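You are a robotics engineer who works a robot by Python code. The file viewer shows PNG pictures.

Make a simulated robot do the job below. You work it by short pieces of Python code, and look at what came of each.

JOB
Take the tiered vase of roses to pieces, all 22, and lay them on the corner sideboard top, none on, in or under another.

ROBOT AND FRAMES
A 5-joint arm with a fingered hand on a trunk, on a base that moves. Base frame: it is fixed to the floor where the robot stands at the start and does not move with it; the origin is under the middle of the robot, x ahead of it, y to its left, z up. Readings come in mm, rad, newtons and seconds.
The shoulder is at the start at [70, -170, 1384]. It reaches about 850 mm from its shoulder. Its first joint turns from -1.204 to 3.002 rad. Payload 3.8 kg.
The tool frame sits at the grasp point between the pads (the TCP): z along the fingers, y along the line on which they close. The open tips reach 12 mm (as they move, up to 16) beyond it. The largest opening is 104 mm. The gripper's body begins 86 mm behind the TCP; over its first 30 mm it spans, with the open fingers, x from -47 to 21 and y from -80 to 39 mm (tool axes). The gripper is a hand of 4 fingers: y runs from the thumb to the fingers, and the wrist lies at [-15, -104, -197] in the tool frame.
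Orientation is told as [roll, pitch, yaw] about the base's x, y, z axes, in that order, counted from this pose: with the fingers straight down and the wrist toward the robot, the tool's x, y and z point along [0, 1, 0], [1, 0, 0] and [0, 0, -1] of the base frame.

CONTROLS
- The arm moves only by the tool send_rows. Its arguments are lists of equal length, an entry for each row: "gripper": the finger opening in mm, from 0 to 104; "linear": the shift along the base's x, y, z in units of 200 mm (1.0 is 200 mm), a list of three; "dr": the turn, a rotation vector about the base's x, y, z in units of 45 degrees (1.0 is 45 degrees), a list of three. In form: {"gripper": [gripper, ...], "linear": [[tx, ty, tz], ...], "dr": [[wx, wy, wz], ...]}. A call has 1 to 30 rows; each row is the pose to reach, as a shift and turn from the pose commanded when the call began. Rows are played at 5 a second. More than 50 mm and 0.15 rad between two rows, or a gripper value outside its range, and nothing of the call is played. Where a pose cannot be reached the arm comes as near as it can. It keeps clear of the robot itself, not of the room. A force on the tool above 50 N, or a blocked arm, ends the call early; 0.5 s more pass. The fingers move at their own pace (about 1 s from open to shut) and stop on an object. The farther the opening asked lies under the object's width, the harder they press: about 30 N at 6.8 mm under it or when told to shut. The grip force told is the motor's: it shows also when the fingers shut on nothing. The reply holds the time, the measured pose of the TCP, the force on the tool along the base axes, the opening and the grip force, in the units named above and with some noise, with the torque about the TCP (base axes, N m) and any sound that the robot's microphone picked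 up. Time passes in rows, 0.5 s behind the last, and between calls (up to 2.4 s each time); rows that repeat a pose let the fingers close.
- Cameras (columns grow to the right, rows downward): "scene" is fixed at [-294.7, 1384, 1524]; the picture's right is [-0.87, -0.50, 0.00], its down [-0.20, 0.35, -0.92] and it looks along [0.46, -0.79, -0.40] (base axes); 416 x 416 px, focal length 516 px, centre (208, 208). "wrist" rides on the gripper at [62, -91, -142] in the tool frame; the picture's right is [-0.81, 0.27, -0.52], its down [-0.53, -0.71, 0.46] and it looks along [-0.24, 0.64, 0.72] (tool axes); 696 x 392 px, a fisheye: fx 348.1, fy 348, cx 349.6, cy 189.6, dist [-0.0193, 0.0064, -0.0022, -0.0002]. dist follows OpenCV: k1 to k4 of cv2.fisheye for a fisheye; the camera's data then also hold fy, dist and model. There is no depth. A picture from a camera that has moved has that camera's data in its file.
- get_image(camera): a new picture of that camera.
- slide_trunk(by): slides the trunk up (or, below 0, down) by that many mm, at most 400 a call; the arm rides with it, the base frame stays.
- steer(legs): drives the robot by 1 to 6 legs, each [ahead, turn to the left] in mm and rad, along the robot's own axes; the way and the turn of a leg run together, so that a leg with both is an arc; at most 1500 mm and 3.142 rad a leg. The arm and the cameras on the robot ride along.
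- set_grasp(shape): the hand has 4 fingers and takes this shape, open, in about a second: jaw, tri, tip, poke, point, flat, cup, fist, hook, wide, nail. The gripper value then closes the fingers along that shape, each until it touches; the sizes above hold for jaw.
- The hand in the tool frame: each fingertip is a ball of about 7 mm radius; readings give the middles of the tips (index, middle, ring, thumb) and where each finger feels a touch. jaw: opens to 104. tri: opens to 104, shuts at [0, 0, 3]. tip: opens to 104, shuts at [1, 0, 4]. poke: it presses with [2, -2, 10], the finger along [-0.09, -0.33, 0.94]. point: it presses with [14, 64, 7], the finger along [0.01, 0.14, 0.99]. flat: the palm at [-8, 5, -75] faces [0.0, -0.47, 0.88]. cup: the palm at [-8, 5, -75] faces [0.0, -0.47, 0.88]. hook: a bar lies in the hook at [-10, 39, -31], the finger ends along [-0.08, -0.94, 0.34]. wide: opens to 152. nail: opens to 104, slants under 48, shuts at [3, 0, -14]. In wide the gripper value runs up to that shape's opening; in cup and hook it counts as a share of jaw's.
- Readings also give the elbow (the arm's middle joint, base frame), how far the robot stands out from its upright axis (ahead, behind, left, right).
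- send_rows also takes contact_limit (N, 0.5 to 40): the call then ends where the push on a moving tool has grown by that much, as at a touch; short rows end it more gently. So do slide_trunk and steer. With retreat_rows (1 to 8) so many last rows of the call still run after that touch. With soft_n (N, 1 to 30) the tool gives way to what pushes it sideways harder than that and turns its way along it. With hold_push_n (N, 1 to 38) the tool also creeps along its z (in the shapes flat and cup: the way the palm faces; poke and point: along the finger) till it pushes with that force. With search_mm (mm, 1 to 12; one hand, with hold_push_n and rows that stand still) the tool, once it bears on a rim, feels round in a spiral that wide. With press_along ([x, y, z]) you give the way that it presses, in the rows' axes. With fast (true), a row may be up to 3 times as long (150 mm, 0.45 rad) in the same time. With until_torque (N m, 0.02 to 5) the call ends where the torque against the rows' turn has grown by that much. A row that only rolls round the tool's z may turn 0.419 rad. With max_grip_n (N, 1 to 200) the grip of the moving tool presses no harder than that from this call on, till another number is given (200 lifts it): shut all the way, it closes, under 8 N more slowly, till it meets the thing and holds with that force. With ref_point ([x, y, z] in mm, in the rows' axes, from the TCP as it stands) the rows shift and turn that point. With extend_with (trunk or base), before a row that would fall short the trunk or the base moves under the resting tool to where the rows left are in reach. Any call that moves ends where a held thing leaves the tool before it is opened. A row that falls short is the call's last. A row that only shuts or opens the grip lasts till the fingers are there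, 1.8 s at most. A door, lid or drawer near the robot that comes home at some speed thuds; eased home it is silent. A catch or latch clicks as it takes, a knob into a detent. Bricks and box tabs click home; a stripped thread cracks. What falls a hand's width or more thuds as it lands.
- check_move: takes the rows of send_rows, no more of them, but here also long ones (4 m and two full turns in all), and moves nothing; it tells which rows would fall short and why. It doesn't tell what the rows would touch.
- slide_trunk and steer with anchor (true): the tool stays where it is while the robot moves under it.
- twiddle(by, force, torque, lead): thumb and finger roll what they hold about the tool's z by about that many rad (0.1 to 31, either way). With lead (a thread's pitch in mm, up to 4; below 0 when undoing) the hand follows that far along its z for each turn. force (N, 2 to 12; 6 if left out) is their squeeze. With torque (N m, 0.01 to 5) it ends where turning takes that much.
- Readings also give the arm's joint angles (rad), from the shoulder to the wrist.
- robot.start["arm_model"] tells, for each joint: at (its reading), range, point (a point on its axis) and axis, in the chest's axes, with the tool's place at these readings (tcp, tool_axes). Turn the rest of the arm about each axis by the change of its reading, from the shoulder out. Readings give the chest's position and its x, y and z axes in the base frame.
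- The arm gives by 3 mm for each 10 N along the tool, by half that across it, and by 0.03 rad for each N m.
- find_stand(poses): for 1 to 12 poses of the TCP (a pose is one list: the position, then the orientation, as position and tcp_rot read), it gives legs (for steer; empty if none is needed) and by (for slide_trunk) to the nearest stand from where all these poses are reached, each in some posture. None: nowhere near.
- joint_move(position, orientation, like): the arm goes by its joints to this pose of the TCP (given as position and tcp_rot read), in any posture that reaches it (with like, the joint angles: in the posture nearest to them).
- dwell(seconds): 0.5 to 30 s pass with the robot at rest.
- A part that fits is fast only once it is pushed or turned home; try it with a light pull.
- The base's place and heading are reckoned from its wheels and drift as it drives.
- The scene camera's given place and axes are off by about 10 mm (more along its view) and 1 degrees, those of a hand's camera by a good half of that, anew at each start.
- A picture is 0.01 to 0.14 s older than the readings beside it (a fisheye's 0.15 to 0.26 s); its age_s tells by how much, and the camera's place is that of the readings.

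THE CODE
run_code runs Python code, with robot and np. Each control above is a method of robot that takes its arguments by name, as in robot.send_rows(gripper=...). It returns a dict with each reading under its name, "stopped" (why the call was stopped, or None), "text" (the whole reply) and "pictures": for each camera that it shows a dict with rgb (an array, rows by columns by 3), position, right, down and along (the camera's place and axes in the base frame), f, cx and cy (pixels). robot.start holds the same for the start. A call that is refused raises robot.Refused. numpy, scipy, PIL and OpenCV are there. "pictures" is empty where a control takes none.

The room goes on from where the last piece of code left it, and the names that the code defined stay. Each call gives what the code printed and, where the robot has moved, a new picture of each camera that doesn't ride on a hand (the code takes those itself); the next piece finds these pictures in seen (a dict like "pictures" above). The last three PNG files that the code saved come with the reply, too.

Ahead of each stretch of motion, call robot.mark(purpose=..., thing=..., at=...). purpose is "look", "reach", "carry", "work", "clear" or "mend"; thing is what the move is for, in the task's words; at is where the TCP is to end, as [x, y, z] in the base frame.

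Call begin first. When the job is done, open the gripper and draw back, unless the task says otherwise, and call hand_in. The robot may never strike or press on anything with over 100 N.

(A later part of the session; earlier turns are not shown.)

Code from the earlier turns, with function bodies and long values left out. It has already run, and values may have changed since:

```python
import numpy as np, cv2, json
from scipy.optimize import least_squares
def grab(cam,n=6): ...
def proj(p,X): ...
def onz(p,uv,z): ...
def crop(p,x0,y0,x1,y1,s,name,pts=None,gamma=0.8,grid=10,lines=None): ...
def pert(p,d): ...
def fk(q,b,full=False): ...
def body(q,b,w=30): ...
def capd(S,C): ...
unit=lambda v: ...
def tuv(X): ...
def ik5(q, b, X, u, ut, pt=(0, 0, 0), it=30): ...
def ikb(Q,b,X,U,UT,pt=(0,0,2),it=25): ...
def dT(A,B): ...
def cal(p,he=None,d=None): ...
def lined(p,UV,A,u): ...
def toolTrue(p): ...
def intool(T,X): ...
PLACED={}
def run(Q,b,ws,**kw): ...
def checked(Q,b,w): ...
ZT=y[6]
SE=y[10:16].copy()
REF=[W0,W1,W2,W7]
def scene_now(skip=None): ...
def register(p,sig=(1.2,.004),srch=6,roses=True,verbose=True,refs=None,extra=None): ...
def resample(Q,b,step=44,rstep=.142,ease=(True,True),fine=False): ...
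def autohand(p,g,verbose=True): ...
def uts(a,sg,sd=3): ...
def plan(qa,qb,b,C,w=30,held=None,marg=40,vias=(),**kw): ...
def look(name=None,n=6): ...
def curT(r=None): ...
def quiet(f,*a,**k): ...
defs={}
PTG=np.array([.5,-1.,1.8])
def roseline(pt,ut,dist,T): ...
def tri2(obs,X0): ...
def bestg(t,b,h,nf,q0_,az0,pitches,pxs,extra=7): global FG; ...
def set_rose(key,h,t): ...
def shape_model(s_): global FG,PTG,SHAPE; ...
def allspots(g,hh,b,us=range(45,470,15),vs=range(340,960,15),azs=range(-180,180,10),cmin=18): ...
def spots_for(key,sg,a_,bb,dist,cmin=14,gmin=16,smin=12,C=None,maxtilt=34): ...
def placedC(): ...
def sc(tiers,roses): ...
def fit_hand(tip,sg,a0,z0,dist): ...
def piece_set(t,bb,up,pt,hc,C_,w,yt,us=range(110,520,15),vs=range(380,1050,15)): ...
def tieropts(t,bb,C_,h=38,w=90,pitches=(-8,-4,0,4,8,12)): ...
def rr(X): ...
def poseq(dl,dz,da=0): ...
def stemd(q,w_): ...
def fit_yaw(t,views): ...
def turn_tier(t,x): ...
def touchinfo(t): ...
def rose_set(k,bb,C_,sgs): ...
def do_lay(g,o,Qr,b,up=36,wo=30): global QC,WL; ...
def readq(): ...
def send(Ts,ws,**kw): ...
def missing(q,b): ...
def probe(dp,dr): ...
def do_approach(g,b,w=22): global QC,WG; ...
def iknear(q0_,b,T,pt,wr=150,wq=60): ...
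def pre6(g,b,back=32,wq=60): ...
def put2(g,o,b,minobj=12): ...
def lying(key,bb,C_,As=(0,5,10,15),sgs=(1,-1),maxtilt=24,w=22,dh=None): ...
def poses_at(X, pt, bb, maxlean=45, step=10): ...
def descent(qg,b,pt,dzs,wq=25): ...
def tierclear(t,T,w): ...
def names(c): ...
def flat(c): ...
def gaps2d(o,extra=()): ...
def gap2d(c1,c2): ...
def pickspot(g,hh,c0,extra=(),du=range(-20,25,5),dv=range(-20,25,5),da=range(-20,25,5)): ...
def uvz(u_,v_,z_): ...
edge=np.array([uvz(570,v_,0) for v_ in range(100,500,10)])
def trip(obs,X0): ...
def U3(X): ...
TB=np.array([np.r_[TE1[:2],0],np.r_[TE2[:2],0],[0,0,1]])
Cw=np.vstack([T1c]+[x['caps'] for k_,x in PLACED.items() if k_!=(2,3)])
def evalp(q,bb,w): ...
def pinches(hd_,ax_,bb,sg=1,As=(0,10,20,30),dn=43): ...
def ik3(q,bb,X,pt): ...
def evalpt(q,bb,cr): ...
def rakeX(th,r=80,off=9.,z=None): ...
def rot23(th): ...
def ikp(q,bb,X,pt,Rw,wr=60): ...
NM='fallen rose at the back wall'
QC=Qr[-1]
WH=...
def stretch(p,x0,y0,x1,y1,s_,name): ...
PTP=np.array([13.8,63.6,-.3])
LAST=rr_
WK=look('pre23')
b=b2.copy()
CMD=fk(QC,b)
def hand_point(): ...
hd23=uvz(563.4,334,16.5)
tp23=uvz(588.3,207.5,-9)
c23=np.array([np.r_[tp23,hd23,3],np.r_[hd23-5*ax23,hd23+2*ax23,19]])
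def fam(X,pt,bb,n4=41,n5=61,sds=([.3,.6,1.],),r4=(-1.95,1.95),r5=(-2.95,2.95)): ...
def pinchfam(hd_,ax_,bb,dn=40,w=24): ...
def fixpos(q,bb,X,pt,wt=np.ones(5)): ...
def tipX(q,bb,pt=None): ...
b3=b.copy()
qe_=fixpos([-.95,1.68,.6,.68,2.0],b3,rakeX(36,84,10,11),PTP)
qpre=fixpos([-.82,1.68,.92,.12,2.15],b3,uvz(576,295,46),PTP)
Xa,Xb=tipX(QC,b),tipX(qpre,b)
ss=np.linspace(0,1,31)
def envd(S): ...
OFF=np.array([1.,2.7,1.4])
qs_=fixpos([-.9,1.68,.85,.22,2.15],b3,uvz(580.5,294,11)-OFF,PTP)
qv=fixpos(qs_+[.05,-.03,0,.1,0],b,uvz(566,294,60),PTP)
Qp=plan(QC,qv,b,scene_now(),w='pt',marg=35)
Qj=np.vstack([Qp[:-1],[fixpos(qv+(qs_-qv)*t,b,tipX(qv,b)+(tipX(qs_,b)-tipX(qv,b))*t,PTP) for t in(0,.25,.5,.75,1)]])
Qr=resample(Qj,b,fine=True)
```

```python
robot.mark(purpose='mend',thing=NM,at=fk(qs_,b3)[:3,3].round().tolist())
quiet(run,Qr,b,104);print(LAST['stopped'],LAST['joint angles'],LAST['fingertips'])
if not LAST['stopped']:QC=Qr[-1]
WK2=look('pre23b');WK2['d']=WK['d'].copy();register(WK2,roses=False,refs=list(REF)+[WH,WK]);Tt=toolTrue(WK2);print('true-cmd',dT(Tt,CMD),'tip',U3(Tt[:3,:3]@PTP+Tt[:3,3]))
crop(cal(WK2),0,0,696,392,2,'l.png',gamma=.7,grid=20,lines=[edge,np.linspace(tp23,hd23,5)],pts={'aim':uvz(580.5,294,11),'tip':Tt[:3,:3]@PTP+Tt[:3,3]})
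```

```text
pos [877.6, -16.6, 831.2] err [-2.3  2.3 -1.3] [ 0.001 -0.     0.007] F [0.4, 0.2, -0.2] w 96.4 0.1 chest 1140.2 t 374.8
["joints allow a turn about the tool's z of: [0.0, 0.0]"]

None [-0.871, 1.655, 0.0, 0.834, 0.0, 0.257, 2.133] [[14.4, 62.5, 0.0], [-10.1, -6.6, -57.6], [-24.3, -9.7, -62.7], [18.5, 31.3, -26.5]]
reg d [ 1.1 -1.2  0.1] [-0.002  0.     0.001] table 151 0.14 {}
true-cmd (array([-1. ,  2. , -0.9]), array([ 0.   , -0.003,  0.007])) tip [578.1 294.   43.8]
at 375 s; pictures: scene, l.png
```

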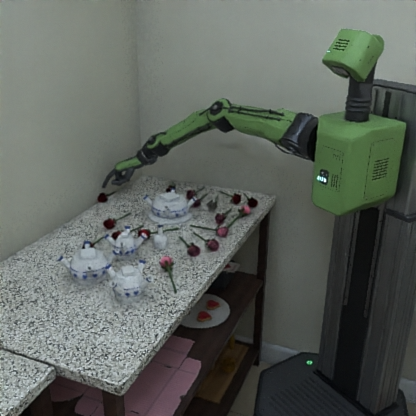

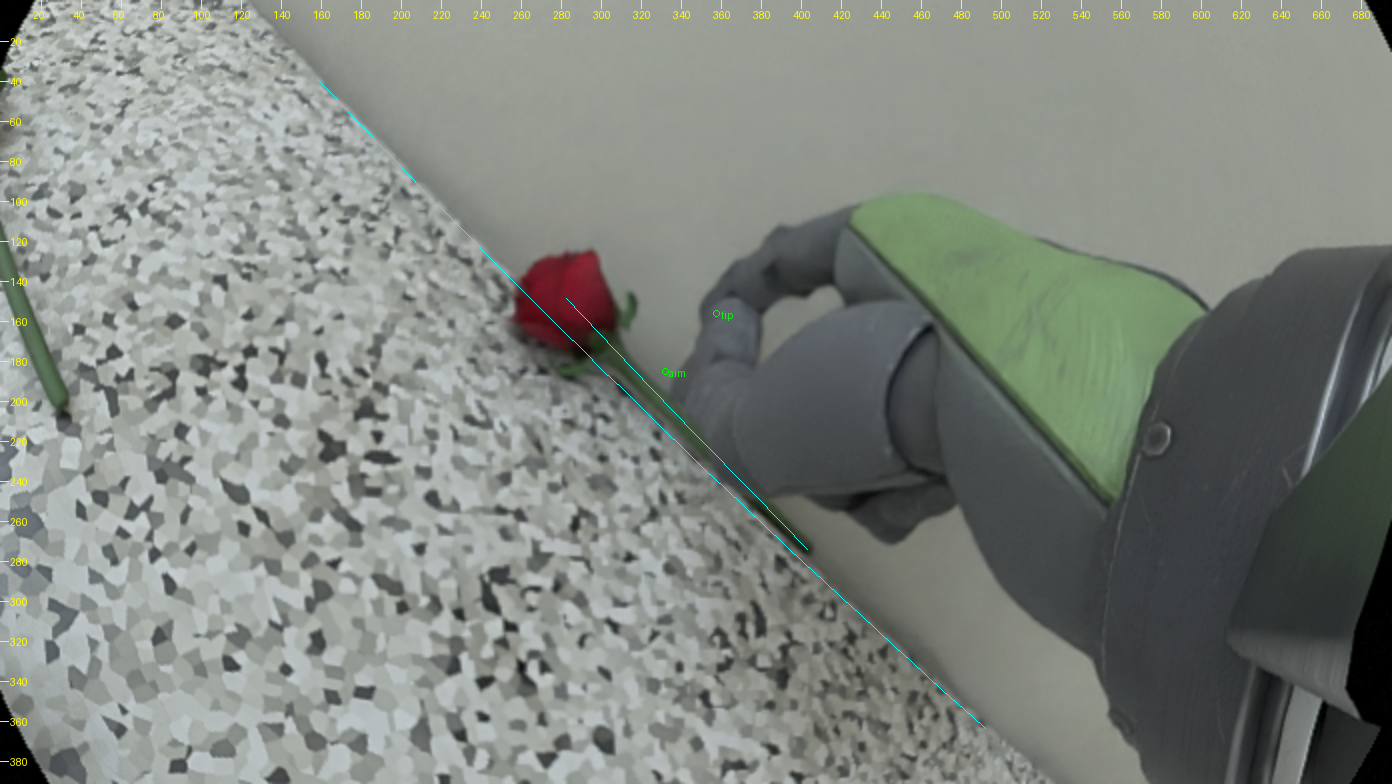

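```python
PTP=np.array([14.2,62.7,0.]);OFF=dT(Tt,CMD)[0];b3=b.copy();b3[3]=b[3]-28
Xs_=[uvz(580,294,12.5),uvz(577,294,10.3)]+[rakeX(t_,85,10,10.3) for t_ in(6,12,18,24,30,34,36)]
qe_=fixpos([-.9,1.65,.62,.66,2.05],b3,Xs_[-1]-OFF,PTP)
fr=np.r_[0,0,np.array([6,12,18,24,30,34,36])/36]
Qk=np.array([fixpos(QC+(qe_-QC)*t,b3,X_-OFF,PTP) for t,X_ in zip(fr,Xs_)])
n_=unit((Xs_[-3]-Xs_[-1])*[1,1,0]);Ql=[Qk[-1]]
for dz,bk in((5,2),(20,4),(40,4),(50,4)):Ql.append(fixpos(Ql[-1],b3,Xs_[-1]-OFF+bk*n_+[0,0,dz],PTP))
Ql=np.array(Ql[1:])
for q,t_ in zip(np.vstack([Qk,Ql]),np.r_[fr*36,[36]*4]):
    e_,T_=evalpt(q,b3,rot23(t_)[1:]);print(q.round(2),U3(tipX(q,b3)+OFF),e_.round(),'z',(TB@T_[:3,2]).round(2))
print('jaw open at the lifted pose',np.round(evalp(Ql[-1],b3,104)[:3]),capd(body(Ql[-1],b3,104)[1],rot23(36)).min())
```

```text
[-0.91  1.68  0.85  0.2   2.15] [580.  294.   12.5] [ 6. 13. 71. 15.] z [ 0.21  0.03 -0.98]
[-0.9   1.67  0.85  0.22  2.15] [577.  294.   10.3] [ 9. 12. 70. 14.] z [ 0.2   0.04 -0.98]
[-0.9   1.67  0.82  0.29  2.13] [572.8 291.7  10.3] [13. 13. 70. 16.] z [ 0.18  0.05 -0.98]
[-0.89  1.66  0.78  0.39  2.11] [564.1 289.6  10.3] [21. 14. 71. 16.] z [ 0.14  0.08 -0.99]
[-0.89  1.65  0.74  0.48  2.1 ] [555.7 286.6  10.3] [29. 15. 72. 16.] z [ 0.1   0.09 -0.99]
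[-0.9   1.64  0.71  0.55  2.08] [547.6 282.8  10.3] [36. 15. 74. 16.] z [ 0.07  0.1  -0.99]
[-0.9   1.64  0.67  0.62  2.06] [539.9 278.1  10.3] [42. 15. 77. 16.] z [ 0.04  0.1  -0.99]
[-0.91  1.64  0.65  0.66  2.05] [535.1 274.5  10.3] [45. 15. 79. 14.] z [ 0.03  0.1  -0.99]
[-0.91  1.64  0.64  0.68  2.05] [532.8 272.7  10.3] [46. 15. 81. 14.] z [ 0.02  0.09 -1.  ]
[-0.9   1.64  0.63  0.69  2.05] [534.4 273.9  15.3] [45. 20. 84. 16.] z [ 0.02  0.1  -0.99]
[-0.88  1.64  0.6   0.75  2.04] [536.  275.1  30.3] [42. 35. 97. 24.] z [ 0.03  0.13 -0.99]
[-0.85  1.64  0.54  0.83  2.03] [536.  275.1  50.3] [ 41.  54. 110.  37.] z [ 0.03  0.16 -0.99]
[-0.83  1.64  0.51  0.86  2.03] [536.  275.1  60.3] [ 41.  64. 114.  45.] z [ 0.03  0.17 -0.98]
jaw open at the lifted pose [20. 36. 61.] 37.417965701576975
at 375 s; pictures: none, as the robot has not moved
```

```python
LAST=robot.slide_trunk(by=-28,contact_limit=3);print(LAST['stopped'],LAST['position'],LAST['force'],LAST['trunk travel left (down, up)'],LAST.get('touch'))
if not LAST['stopped']:
    b=b3.copy();CMD=fk(QC,b);print(dT(curT(),CMD))
    if checked(Qk,b,104):
        robot.mark(purpose='mend',thing=NM,at=fk(Qk[-1],b)[:3,3].round().tolist())
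        quiet(run,Qk,b,104,contact_limit=4)
        if not LAST['stopped']:QC=Qk[-1]
        WR=look('raked');WR['d']=WK2['d'].copy();register(WR,roses=False,refs=list(REF)+[WH,WK,WK2]);Tt=toolTrue(WR);print('true-cmd',dT(Tt,CMD),'tip',U3(Tt[:3,:3]@PTP+Tt[:3,3]))
        cr=rot23(36);crop(cal(WR),0,0,696,392,2,'l.png',gamma=.7,grid=20,lines=[edge,np.linspace(cr[0,:3],cr[0,3:6],5)],pts={'tip':Tt[:3,:3]@PTP+Tt[:3,3]})
```

```text
None [878.0, -16.9, 803.8] [0.4, -0.5, 0.4] [-565.0, 375.0] None
(array([-1.9,  2. , -0.7]), array([ 0.001, -0.   ,  0.007]))
pos [843.7, -54.2, 806.7] err [-1.9  0.6 -1. ] [-0.001 -0.007  0.004] F [0.4, -0.3, 0.5] w 0.0 0.1 chest 1111.8 t 379.9
["joints allow a turn about the tool's z of: [0.0, 0.0]"]

reg d [ 0.7  0.  -1.4] [-0.002 -0.007  0.004] table 215 0.13 {}
true-cmd (array([-0.4,  1.5, -0.5]), array([-0.002, -0.011,  0.007])) tip [533.  272.4  11.1]
at 380 s; pictures: scene, l.png
```

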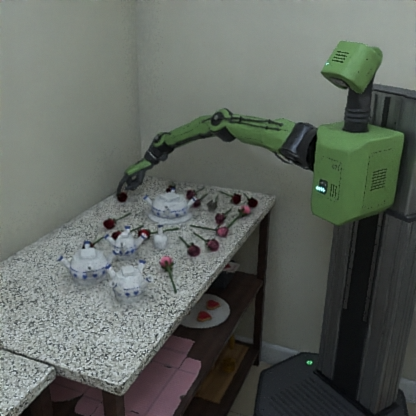

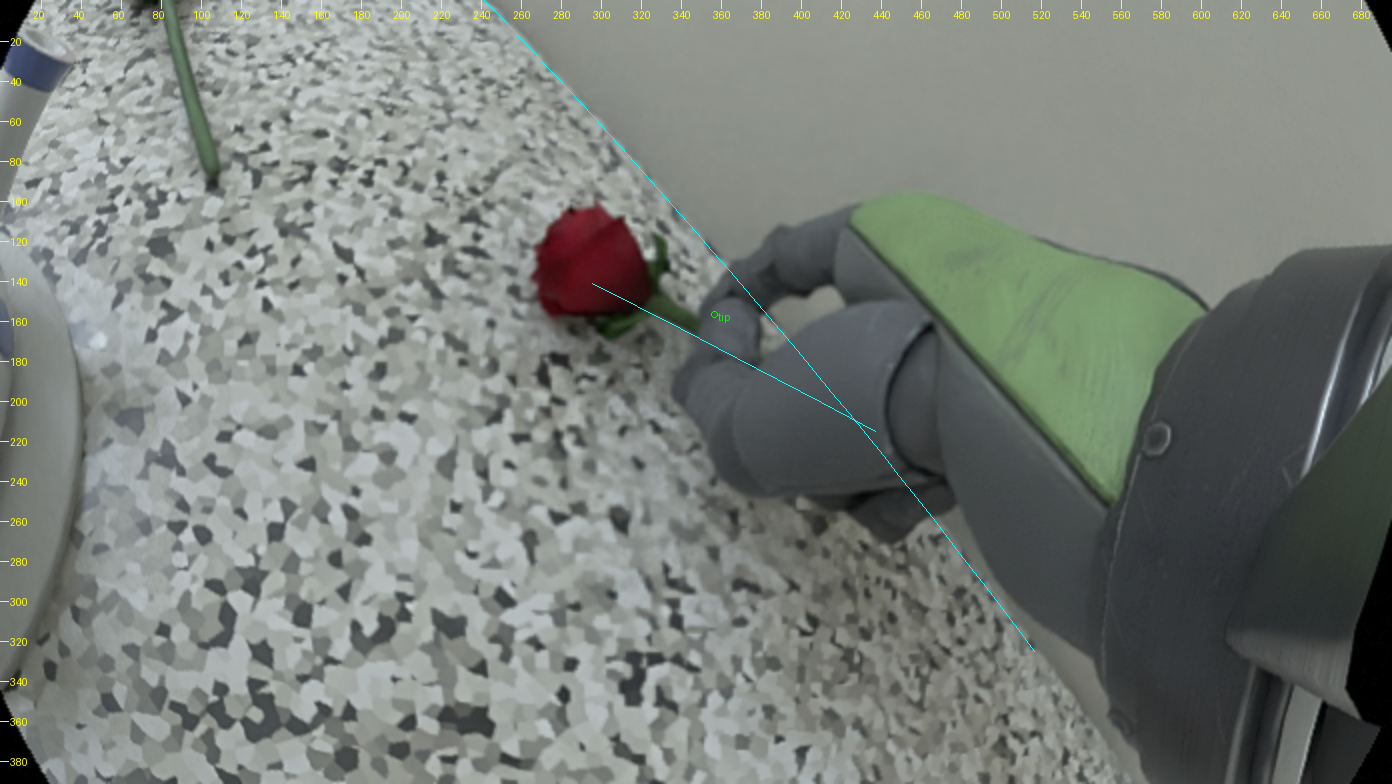

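```python
Ql2=np.vstack([Ql[:3],(Ql[2]+Ql[3])/2]);print(checked(Ql2,b,104))
robot.mark(purpose='mend',thing=NM,at=fk(Ql2[-1],b)[:3,3].round().tolist())
quiet(run,Ql2,b,104)
if not LAST['stopped']:QC=Ql2[-1]
WR2=look('raked2');WR2['d']=WR['d'].copy();register(WR2,roses=False,refs=list(REF)+[WH,WK,WK2]);Tt=toolTrue(WR2);print('true-cmd',dT(Tt,CMD),'tip',U3(Tt[:3,:3]@PTP+Tt[:3,3]))
crop(cal(WR2),0,0,696,392,2,'l.png',gamma=.7,grid=20,lines=[edge,np.linspace(cr[0,:3],cr[0,3:6],5)])
```

```text
True
pos [849.3, -53.8, 848.3] err [-1.4 -0.5 -0.8] [-0.001 -0.005  0.002] F [-0.3, 0.3, -0.5] w 0.0 0.1 chest 1112.0 t 381.3
["joints allow a turn about the tool's z of: [0.0, 0.0]"]

reg d [-0.8  0.5 -1.7] [ 0.    -0.004 -0.001] table 292 0.14 {}
true-cmd (array([-1.7,  0.7, -1.7]), array([-0.002, -0.011,  0.003])) tip [535.  274.   54.8]
at 381 s; pictures: scene, l.png
```

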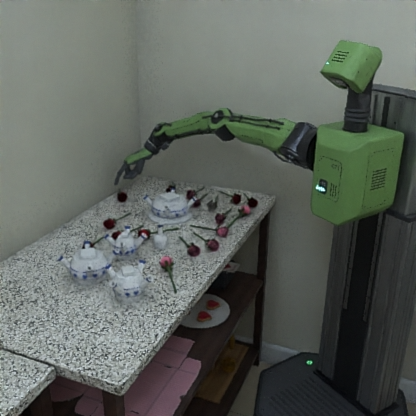

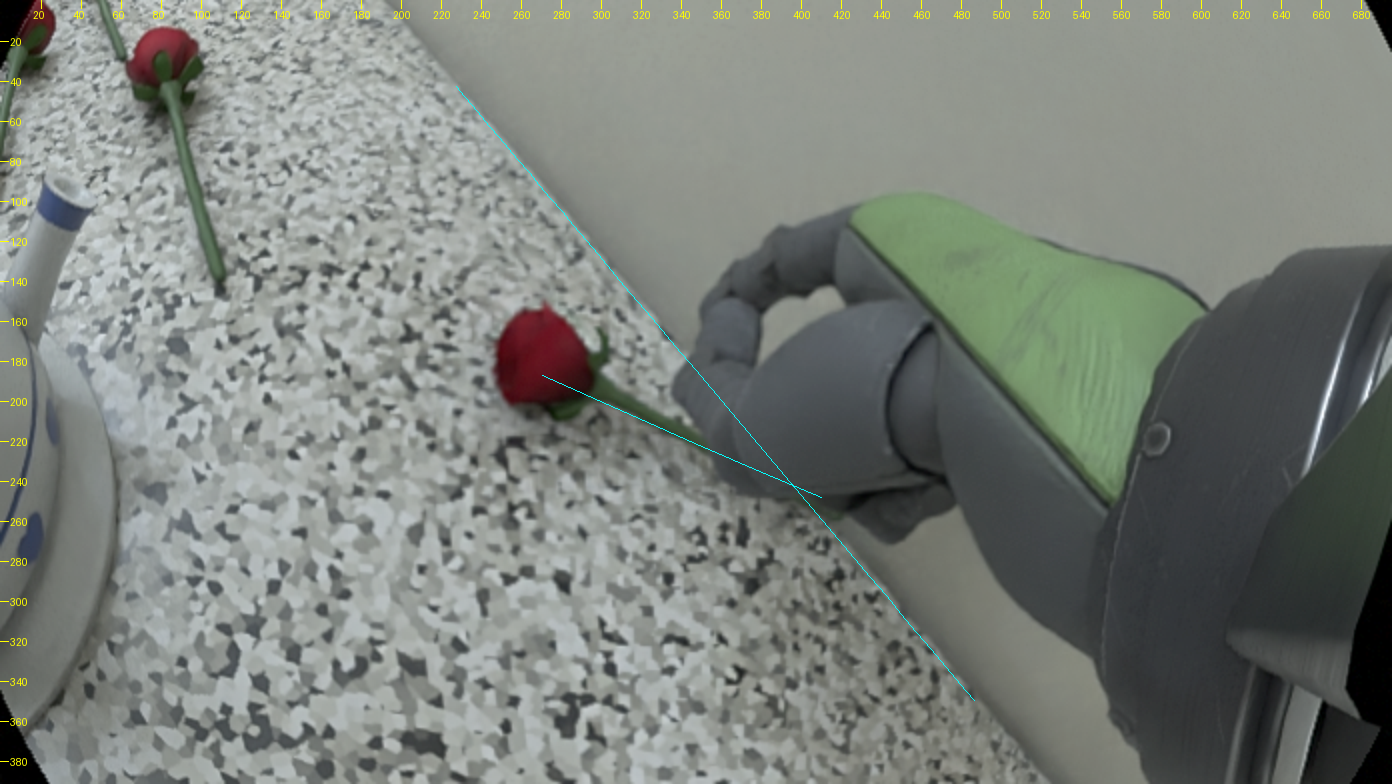

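```python
crop(cal(WR2),230,135,380,245,8,'a.png',gamma=.7,grid=10)
hn,e_=trip([(WR,(296,130.5)),(WR2,(270.5,178.5))],uvz(500,300,17));print(U3(hn),e_)
hn=np.ravel(onz(cal(WR2),np.array([270.5,178.5]),ZT+17));print(U3(hn))
for uv,z in(((301,192),14),((325,205),11.5),((349,218.5),8.5)):print(U3(np.ravel(onz(cal(WR2),np.array(uv,float),ZT+z))))
Sg=grab('scene');Sp=pert(Sg,SE);crop(Sp,95,165,165,215,14,'b.png',gamma=.8,grid=10,pts={'h':hn,'t0':tp23})
```

```text
[493.6 298.5  22.3] [-0. -0.  0.  0.]
[497.7 301.4  17. ]
[514.1 284.6  14. ]
[526.2 269.1  11.5]
[538.8 252.6   8.5]
at 381 s; pictures: a.png, b.png
```

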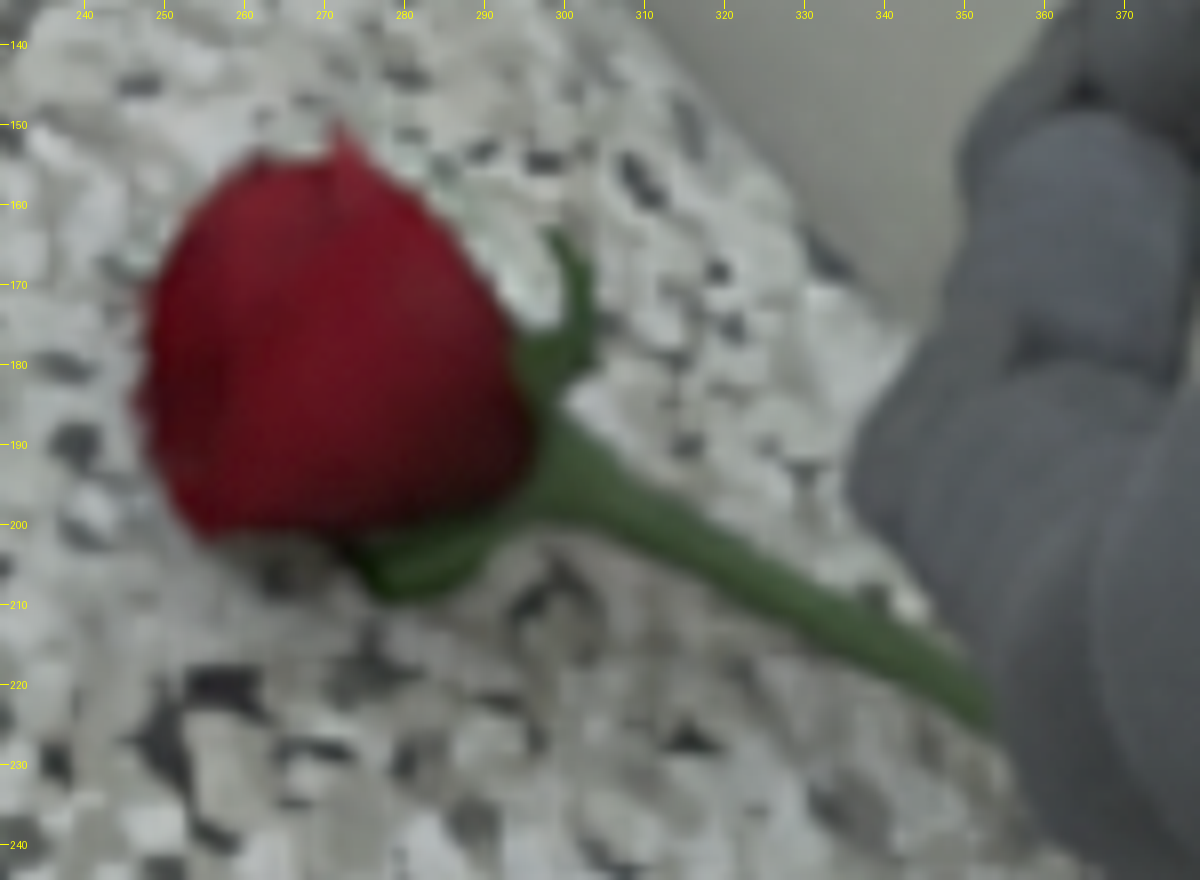

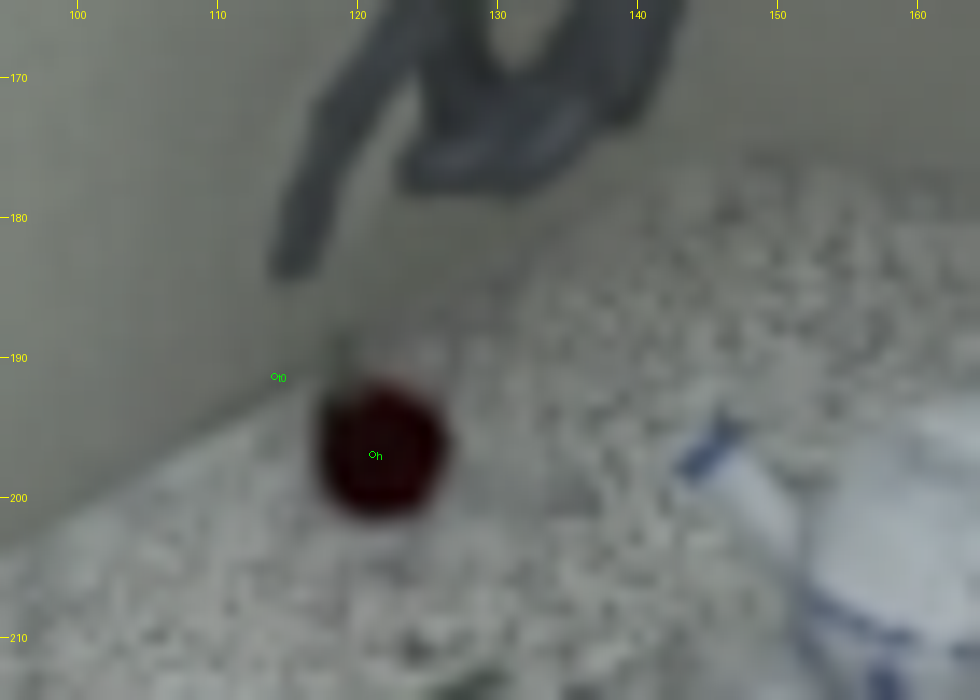

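```python
hd23=uvz(499.5,302.5,17);tp23=uvz(579.5,199.5,2);ax23=unit(hd23-tp23)
c23=np.array([np.r_[tp23,hd23,3],np.r_[hd23-5*ax23,hd23+2*ax23,19]]);PLACED[2,3]['caps']=c23
for a_ in(5,10,15,20,25,30):
    for sd_ in(-6,3,10):
        Q,e=ikb(np.array([QC,[-.9,1.72,.8,.4,1.64],[-.5,1.45,.8,.4,1.4]]),b,np.tile(hd23-ax23*43,(3,1)),ax23,uts(a_,1,sd_),PTG,it=60)
        for q in Q[e<.3][:1]:
            e_=evalp(q,b,26);print(a_,sd_,q.round(2),np.round(e_[:3],1),'tilt %.0f'%np.degrees(np.arcsin(e_[5][2,1])))
```

```text
5 -6 [-0.43  1.4   0.73  0.47  1.68] [16.3 -4.1 48.1] tilt 26
5 3 [-0.23  1.29  0.58  0.67  1.39] [22.9 -6.8 29.2] tilt 36
10 -6 [-0.62  1.53  0.82  0.35  1.79] [14.  -2.4 56.3] tilt 20
10 3 [-0.44  1.41  0.73  0.49  1.51] [18.8 -4.4 41.2] tilt 26
10 10 [-0.29  1.32  0.63  0.64  1.29] [24.9 -6.3 37.1] tilt 32
15 -6 [-0.88  1.7   0.82  0.33  1.96] [10.1  0.2 72.2] tilt 10
15 3 [-0.62  1.53  0.82  0.38  1.61] [16.2 -2.5 47.3] tilt 19
15 10 [-0.48  1.44  0.76  0.49  1.39] [21.2 -4.  38.4] tilt 24
20 3 [-0.85  1.69  0.83  0.34  1.76] [12.6  0.2 60. ] tilt 10
20 10 [-0.65  1.55  0.83  0.38  1.49] [18.6 -1.9 43.2] tilt 16
25 10 [-0.88  1.71  0.83  0.36  1.63] [15.   1.1 55.3] tilt 6
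at 381 s; pictures: none, as the robot has not moved
```

```python
OFF=np.array([-1.2,1.,-1.]);ut23=uts(20,1,4);Xg=hd23-ax23*43+[0,0,.7]
qg,e=ik5(np.array([-.85,1.69,.83,.34,1.76]),b,Xg-OFF,ax23,ut23,PTG);print(qg.round(2),e,np.round(evalp(qg,b,26)[:3],1))
qp=fixpos(qg,b,Xg-OFF+TB.T@[-3,0,26],PTG);print(qp.round(2),np.round(evalp(qp,b,26)[:3],1),np.degrees(dT(fk(qp,b),fk(qg,b))[1]).round(1))
Xa,Xb=tipX(QC,b,PTG),tipX(qp,b,PTG);fr=[.02,.08,.22,.48,.78,.95,1]
Qr=np.array([fixpos(QC+(qp-QC)*t,b,Xa+(Xb-Xa)*t+[0,0,8*np.sin(np.pi*t)],PTG) for t in fr])
for q,w_ in zip(Qr,[100,84,64,44,30,26,26]):print(q.round(2),U3(tipX(q,b,PTG)),np.round(evalp(q,b,w_)[:3]),capd(body(q,b,w_)[1],c23).min().round())
print(checked(Qr,b,26))
for du,dv in((-45,0),(-40,15),(-50,25)):
    Xn=Xg+TB.T@[du,dv,0];qn,e=ik5(qg,b,Xn-OFF,ax23,ut23,PTG);e_=evalp(qn,b,30);print(du,dv,qn.round(2),round(e,2),np.round(e_[:3],1),'tilt %.0f'%np.degrees(np.arcsin(e_[5][2,1])))
```

```text
[-0.81  1.66  0.83  0.34  1.71] 0.0007535397315463838 [12.7  1.4 57.7]
[-0.77  1.66  0.72  0.56  1.73] [13.5 27.4 82.8] [4.2 3.5 3.2]
[-0.84  1.64  0.53  0.84  2.03] [491.8 227.   46.1] [20. 32. 63.] 29.0
[-0.83  1.64  0.54  0.84  2.01] [493.8 229.5  47.3] [22. 34. 74.] 30.0
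[-0.82  1.65  0.55  0.82  1.97] [498.4 235.3  49.5] [23. 36. 91.] 30.0
[-0.8   1.65  0.59  0.76  1.9 ] [506.8 246.1  50.9] [ 21.  38. 108.] 26.0
[-0.78  1.66  0.66  0.66  1.8 ] [516.6 258.5  46.2] [17. 34. 95.] 19.0
[-0.77  1.66  0.7   0.58  1.75] [522.1 265.5  41.3] [14. 29. 86.] 15.0
[-0.77  1.66  0.72  0.56  1.73] [523.8 267.6  39.8] [13. 27. 83.] 15.0
True
-45 0 [-1.11  2.02  0.25  1.16  2.06] 163.02 [ 14.6 145.6 162.8] tilt -6
-40 15 [-1.11  2.04  0.25  1.14  2.08] 165.06 [  9.  151.2 167.5] tilt -5
-50 25 [-1.11  2.09  0.25  1.28  2.08] 184.01 [ 35.  157.2 147. ] tilt -10
at 381 s; pictures: scene
```

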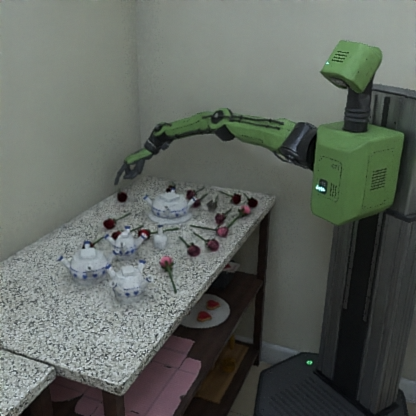

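```python
def spots23(ut_,pt_,dn,zg,slope=6.6):
    GG=np.array([(u_,v_,az) for u_ in range(450,530,10) for v_ in range(230,380,10) for az in range(90,170,5)],float);sl=np.radians(slope)
    Ud=np.c_[np.cos(np.radians(GG[:,2]))*np.cos(sl),np.sin(np.radians(GG[:,2]))*np.cos(sl),np.full(len(GG),np.sin(sl))]@TB
    X=np.array([uvz(u_,v_,zg) for u_,v_,_ in GG]);Q,e=ikb(np.tile(qg,(len(GG),1)),b,X-OFF,Ud,ut_,pt_,it=40);out=[]
    for i in np.where(e<.2)[0]:
        h_,t_=X[i]+dn*Ud[i],X[i]-(131-dn)*Ud[i];cp=np.array([np.r_[t_,h_,3],np.r_[h_-5*Ud[i],h_+2*Ud[i],20]]);ut=tuv(t_)[0,0]
        if ut>552 or Q[i,0]<-1.03:continue
        e_=evalp(Q[i],b,32);tl=np.degrees(np.arcsin(e_[5][2,1]));g2=gap2d(cp,Cw)
        out.append(dict(g=GG[i],X=X[i],u=Ud[i],q=Q[i],caps=cp,tilt=tl,cl=np.array(e_[:3]),g2=g2,ut=ut,sc=min(573-ut,35)+min(g2,35)-.6*abs(tl)+min(e_[0],25)+min(e_[2],30)+4*min(e_[1],1)-25*np.abs(Q[i]-qg).max()))
    out.sort(key=lambda o:-o['sc'])
    for o in out[:6]:print(o['g'],o['q'].round(2),o['cl'].round(),'tilt %.0f gap %.0f tip u %.0f'%(o['tilt'],o['g2'],o['ut']))
    return out
S23=spots23(ut23,PTG,43,13.5)
```

```text
[450. 230. 165.] [-0.8   1.58  0.57  1.08  1.15] [99.  4. 54.] tilt 5 gap 51 tip u 534
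[460. 270. 165.] [-0.89  1.69  0.67  0.96  1.23] [88.  3. 75.] tilt -0 gap 57 tip u 544
[460. 280. 165.] [-0.84  1.66  0.7   0.94  1.22] [89.  5. 69.] tilt 3 gap 53 tip u 544
[460. 290. 165.] [-0.78  1.63  0.73  0.93  1.21] [89.  3. 61.] tilt 6 gap 51 tip u 544
[460. 260. 165.] [-0.95  1.72  0.64  0.98  1.24] [88.  2. 80.] tilt -4 gap 61 tip u 544
[450. 240. 165.] [-0.71  1.53  0.57  1.09  1.13] [100.   2.  55.] tilt 11 gap 60 tip u 534
at 381 s; pictures: none, as the robot has not moved
```

```python
robot.mark(purpose='mend',thing=NM,at=fk(qg,b)[:3,3].round().tolist())
rr_=robot.set_grasp(shape='jaw');print(rr_['stopped'],rr_['gripper_width'],rr_.get('touch'));WCUR=104
quiet(run,Qr,b,26)
if not LAST['stopped']:QC=Qr[-1]
WQ=look('pre23c');WQ['d']=WR2['d'].copy();register(WQ,roses=False,refs=list(REF)+[WH,WK,WK2]);Tt=toolTrue(WQ);print('true-cmd',dT(Tt,CMD),'pt',U3(Tt[:3,:3]@PTG+Tt[:3,3]))
crop(cal(WQ),200,120,480,330,5,'l.png',gamma=.7,grid=10,lines=[edge,np.linspace(tp23,hd23,5)],pts={'g':Xg})
```

```text
None 96.1 None
pos [874.5, -6.5, 842.0] err [-2.1  1.4 -0.5] [-0.006 -0.     0.004] F [0.4, -0.1, -0.1] w 24.1 0.0 chest 1112.5 t 384.2
["joints allow a turn about the tool's z of: [0.0, 0.0]"]

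reg d [ 0.6 -0.9 -0.4] [-0.002 -0.003  0.002] table 188 0.14 {}
true-cmd (array([-0.4,  1. , -0.1]), array([-0.006, -0.006,  0.006])) pt [523.5 268.6  39.7]
at 384 s; pictures: scene, l.png
```

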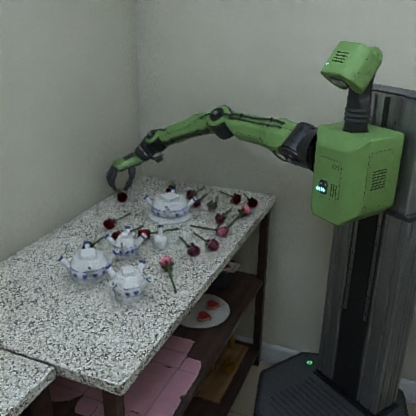

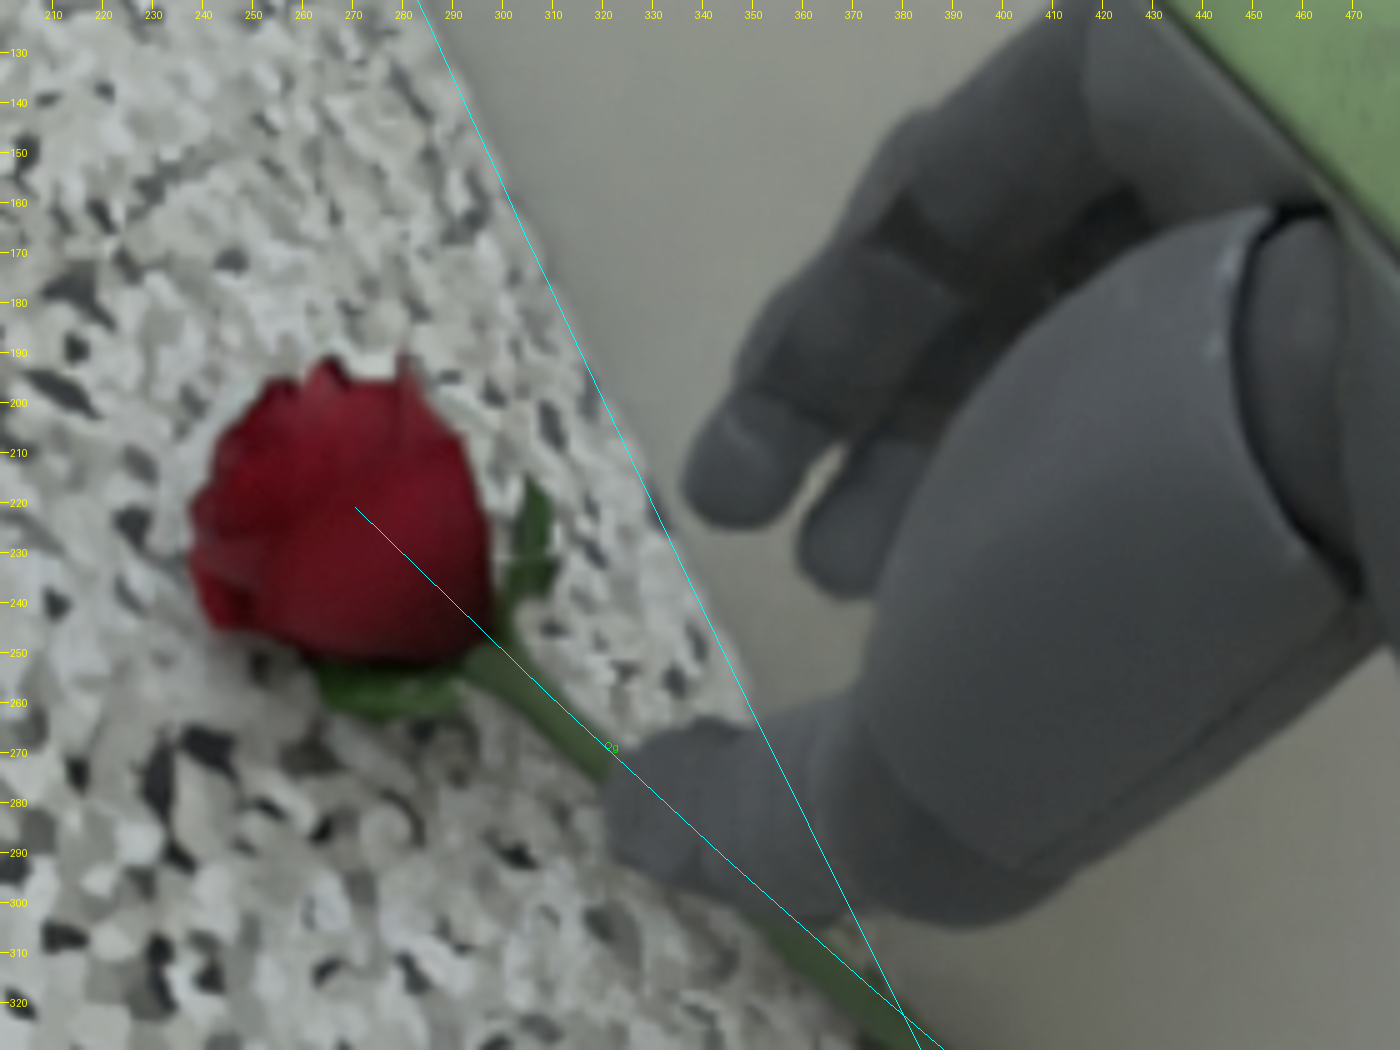

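```python
crop(cal(WQ),330,280,450,392,8,'a.png',gamma=.7,grid=10)
ob=[(WR2,np.array([(305,195),(325,206.3),(349,219.3)]),(271,179)),(WQ,np.array([(300,253.5),(318,270),(358,308),(378,326)]),(269,223))]
def rs_(x):
    h_=uvz(*x[:3]);d=TB.T@[np.cos(x[3])*np.cos(x[4]),np.sin(x[3])*np.cos(x[4]),np.sin(x[4])];e=[]
    for p,uv,hc_ in ob:
        c_=cal(p);e+=[lined(c_,uv,h_,d)/.7,(proj(c_,h_)[0]-hc_)/1.5]
    l=(573-x[0])/-(np.cos(x[3])*np.cos(x[4]));return np.r_[np.concatenate(e),(x[2]-16.5)/1.5,(x[2]-l*np.sin(x[4])-2.7)/1.]
f_=least_squares(rs_,[499,302,17,2.23,.115]);print(f_.x.round(2),np.degrees(f_.x[3:]),f_.fun.round(1))
x_=f_.x;hd23=uvz(*x_[:3]);ax23=TB.T@[np.cos(x_[3])*np.cos(x_[4]),np.sin(x_[3])*np.cos(x_[4]),np.sin(x_[4])];tp23=hd23-131*ax23;print(U3(hd23-43*ax23),U3(tp23),U3(Xg))
```

```text
[499.58 302.2   16.12   2.2    0.11] [126.102   6.199] [ 1.6  1.3  1.5  0.4 -0.9 -1.3 -0.3 -0.8 -0.7  0.7 -0.6 -0.3 -0.1]
[524.8 267.7  11.5] [576.3 197.    2. ] [525.7 268.8  12.8]
at 384 s; pictures: a.png
```

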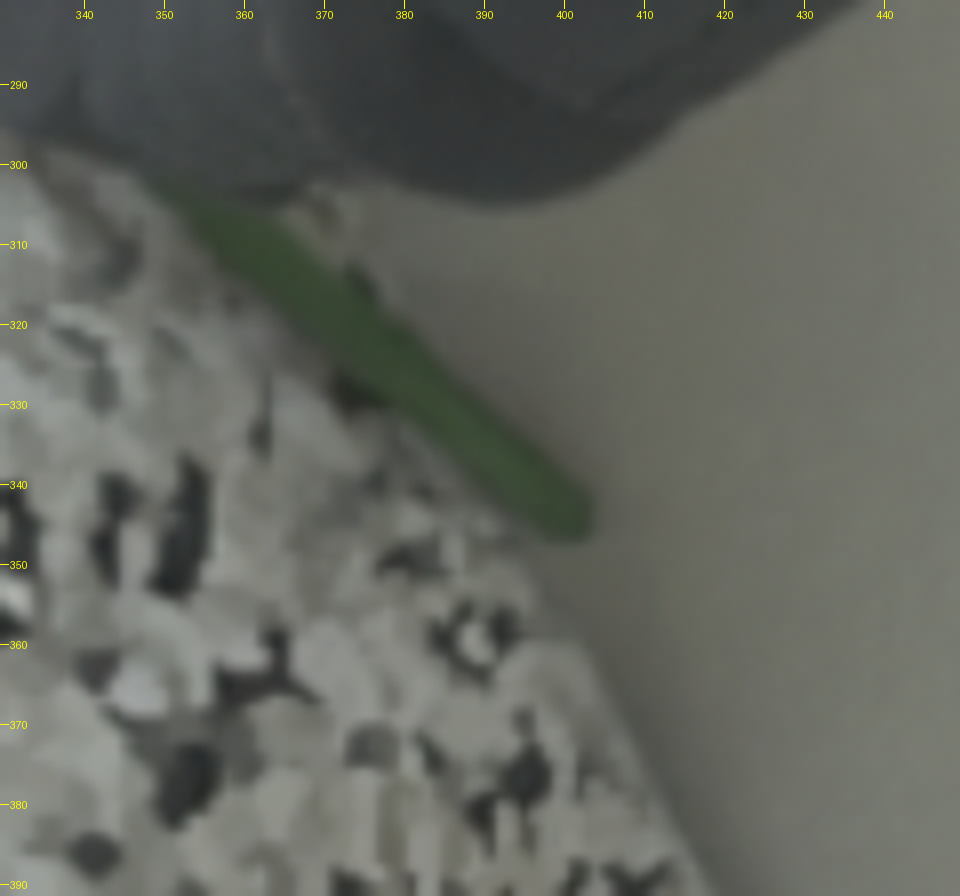

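```python
OFF=dT(Tt,CMD)[0]*.7+.3*np.array([-1.2,1,-1]);Xg=hd23-ax23*42+[0,0,.7]
qg,e=ik5(qg,b,Xg-OFF,ax23,ut23,PTG);print(qg.round(2),e,np.round(evalp(qg,b,26)[:3],1))
Xa=tipX(QC,b,PTG);Qa=np.array([fixpos(QC+(qg-QC)*t,b,Xa+(Xg-OFF-Xa)*t,PTG) for t in(.25,.55,.8,.95,1)])
assert e<.3 and checked(Qa,b,26)
quiet(run,Qa,b,[26,24,22,21,21],contact_limit=4)
if not LAST['stopped']:QC=Qa[-1]
WQ2=look('at23');WQ2['d']=WQ['d'].copy();register(WQ2,roses=False,refs=list(REF)+[WH,WK,WK2,WQ]);Tt=toolTrue(WQ2);print('true-cmd',dT(Tt,CMD),'pt',U3(Tt[:3,:3]@PTG+Tt[:3,3]),'stem in tool',intool(Tt,hd23-ax23*42),LAST['fingertips'],LAST.get('touch'))
crop(cal(WQ2),220,130,480,350,5,'l.png',gamma=.7,grid=10,lines=[edge,np.linspace(tp23,hd23,5)],pts={'g':Xg})
```

```text
[-0.95  1.75  0.79  0.39  1.84] 0.0011205287439615453 [11.1  2.1 69. ]
pos [874.7, -6.0, 816.2] err [-3.1  1.8  1.2] [ 0.001 -0.003  0.005] F [-0.3, -0.5, 3.4] w 19.4 0.1 chest 1112.0 t 385.8
['touch: [-, -, -, [3.1, -21.9, 13.6]]', "joints allow a turn about the tool's z of: [0.0, 0.0]"]

reg d [ 1.9 -2.2 -0.2] [ 0.006 -0.005  0.005] table 207 0.15 {}
true-cmd (array([-0.8,  1.3,  0.7]), array([ 0.006, -0.008,  0.011])) pt [524.1 268.8  13.4] stem in tool [[-2.372 -1.686  3.085]] [[5.3, 17.4, 4.4], [-10.6, 18.1, 4.2], [-27.7, 18.1, 0.0], [-0.1, -18.6, 1.9]] [None, None, None, [3.1, -21.9, 13.6]]
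at 386 s; pictures: scene, l.png
```

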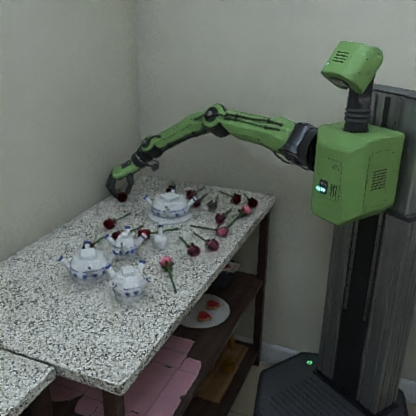

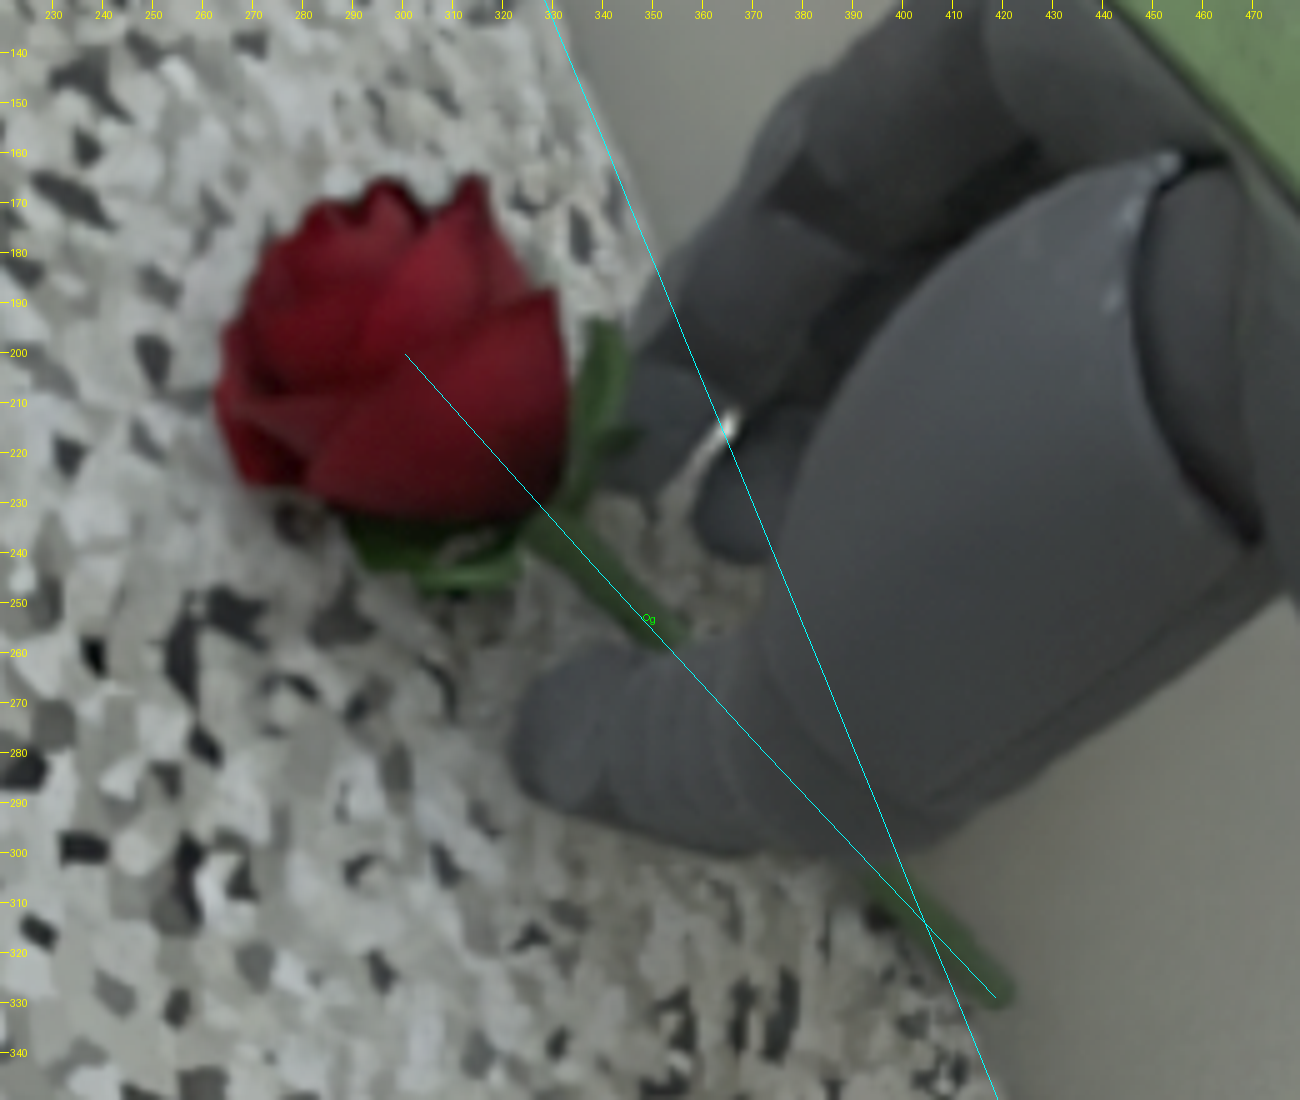

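```python
qc=fixpos(QC,b,tipX(QC,b,PTG)+[0,0,1.1],PTG)
quiet(run,[qc,qc],b,[12,0],max_grip_n=8);QC=qc
WQ3=look('closed23');WQ3['d']=WQ2['d'].copy();register(WQ3,roses=False,refs=list(REF)+[WH,WK,WK2,WQ]);Tt=toolTrue(WQ3);print('true-cmd',dT(Tt,CMD),'pt',U3(Tt[:3,:3]@PTG+Tt[:3,3]),LAST['fingertips'],LAST.get('touch'))
g23=dict(key=(2,3),sg=1,dist=58);hh=autohand(WQ3,g23)
crop(cal(WQ3),220,130,480,350,5,'l.png',gamma=.7,grid=10,lines=[np.array([Tt[:3,:3]@(hh[3]+t*hh[4])+Tt[:3,3] for t in np.linspace(-89,42,9)])])
```

```text
pos [875.1, -5.7, 815.1] err [-2.7  2.1 -1. ] [-0.002 -0.004  0.005] F [0.4, -1.1, 0.0] w 12.4 7.8 chest 1112.9 t 387.0
['touch: [[4.4, 5.4, 0.3], [-11.6, 6.0, 4.7], -, [0.2, -1.4, 0.0]]', "joints allow a turn about the tool's z of: [0.0, 0.0]"]

reg d [ 0.4 -0.9 -2.3] [ 0.001 -0.003  0.002] table 215 0.15 {}
true-cmd (array([-0.7,  1.5, -1.7]), array([-0.004, -0.006,  0.007])) pt [524.1 268.9  12.1] [[4.9, 9.3, 3.1], [-11.0, 12.4, 2.7], [-28.6, 9.2, -0.1], [0.2, -7.1, 0.4]] [[4.4, 5.4, 0.3], [-11.6, 6.0, 4.7], None, [0.2, -1.4, 0.0]]
in hand: score 3.87 a 20 side -4 [-2.5 -1.3 -3.2]
at 387 s; pictures: scene, l.png
```

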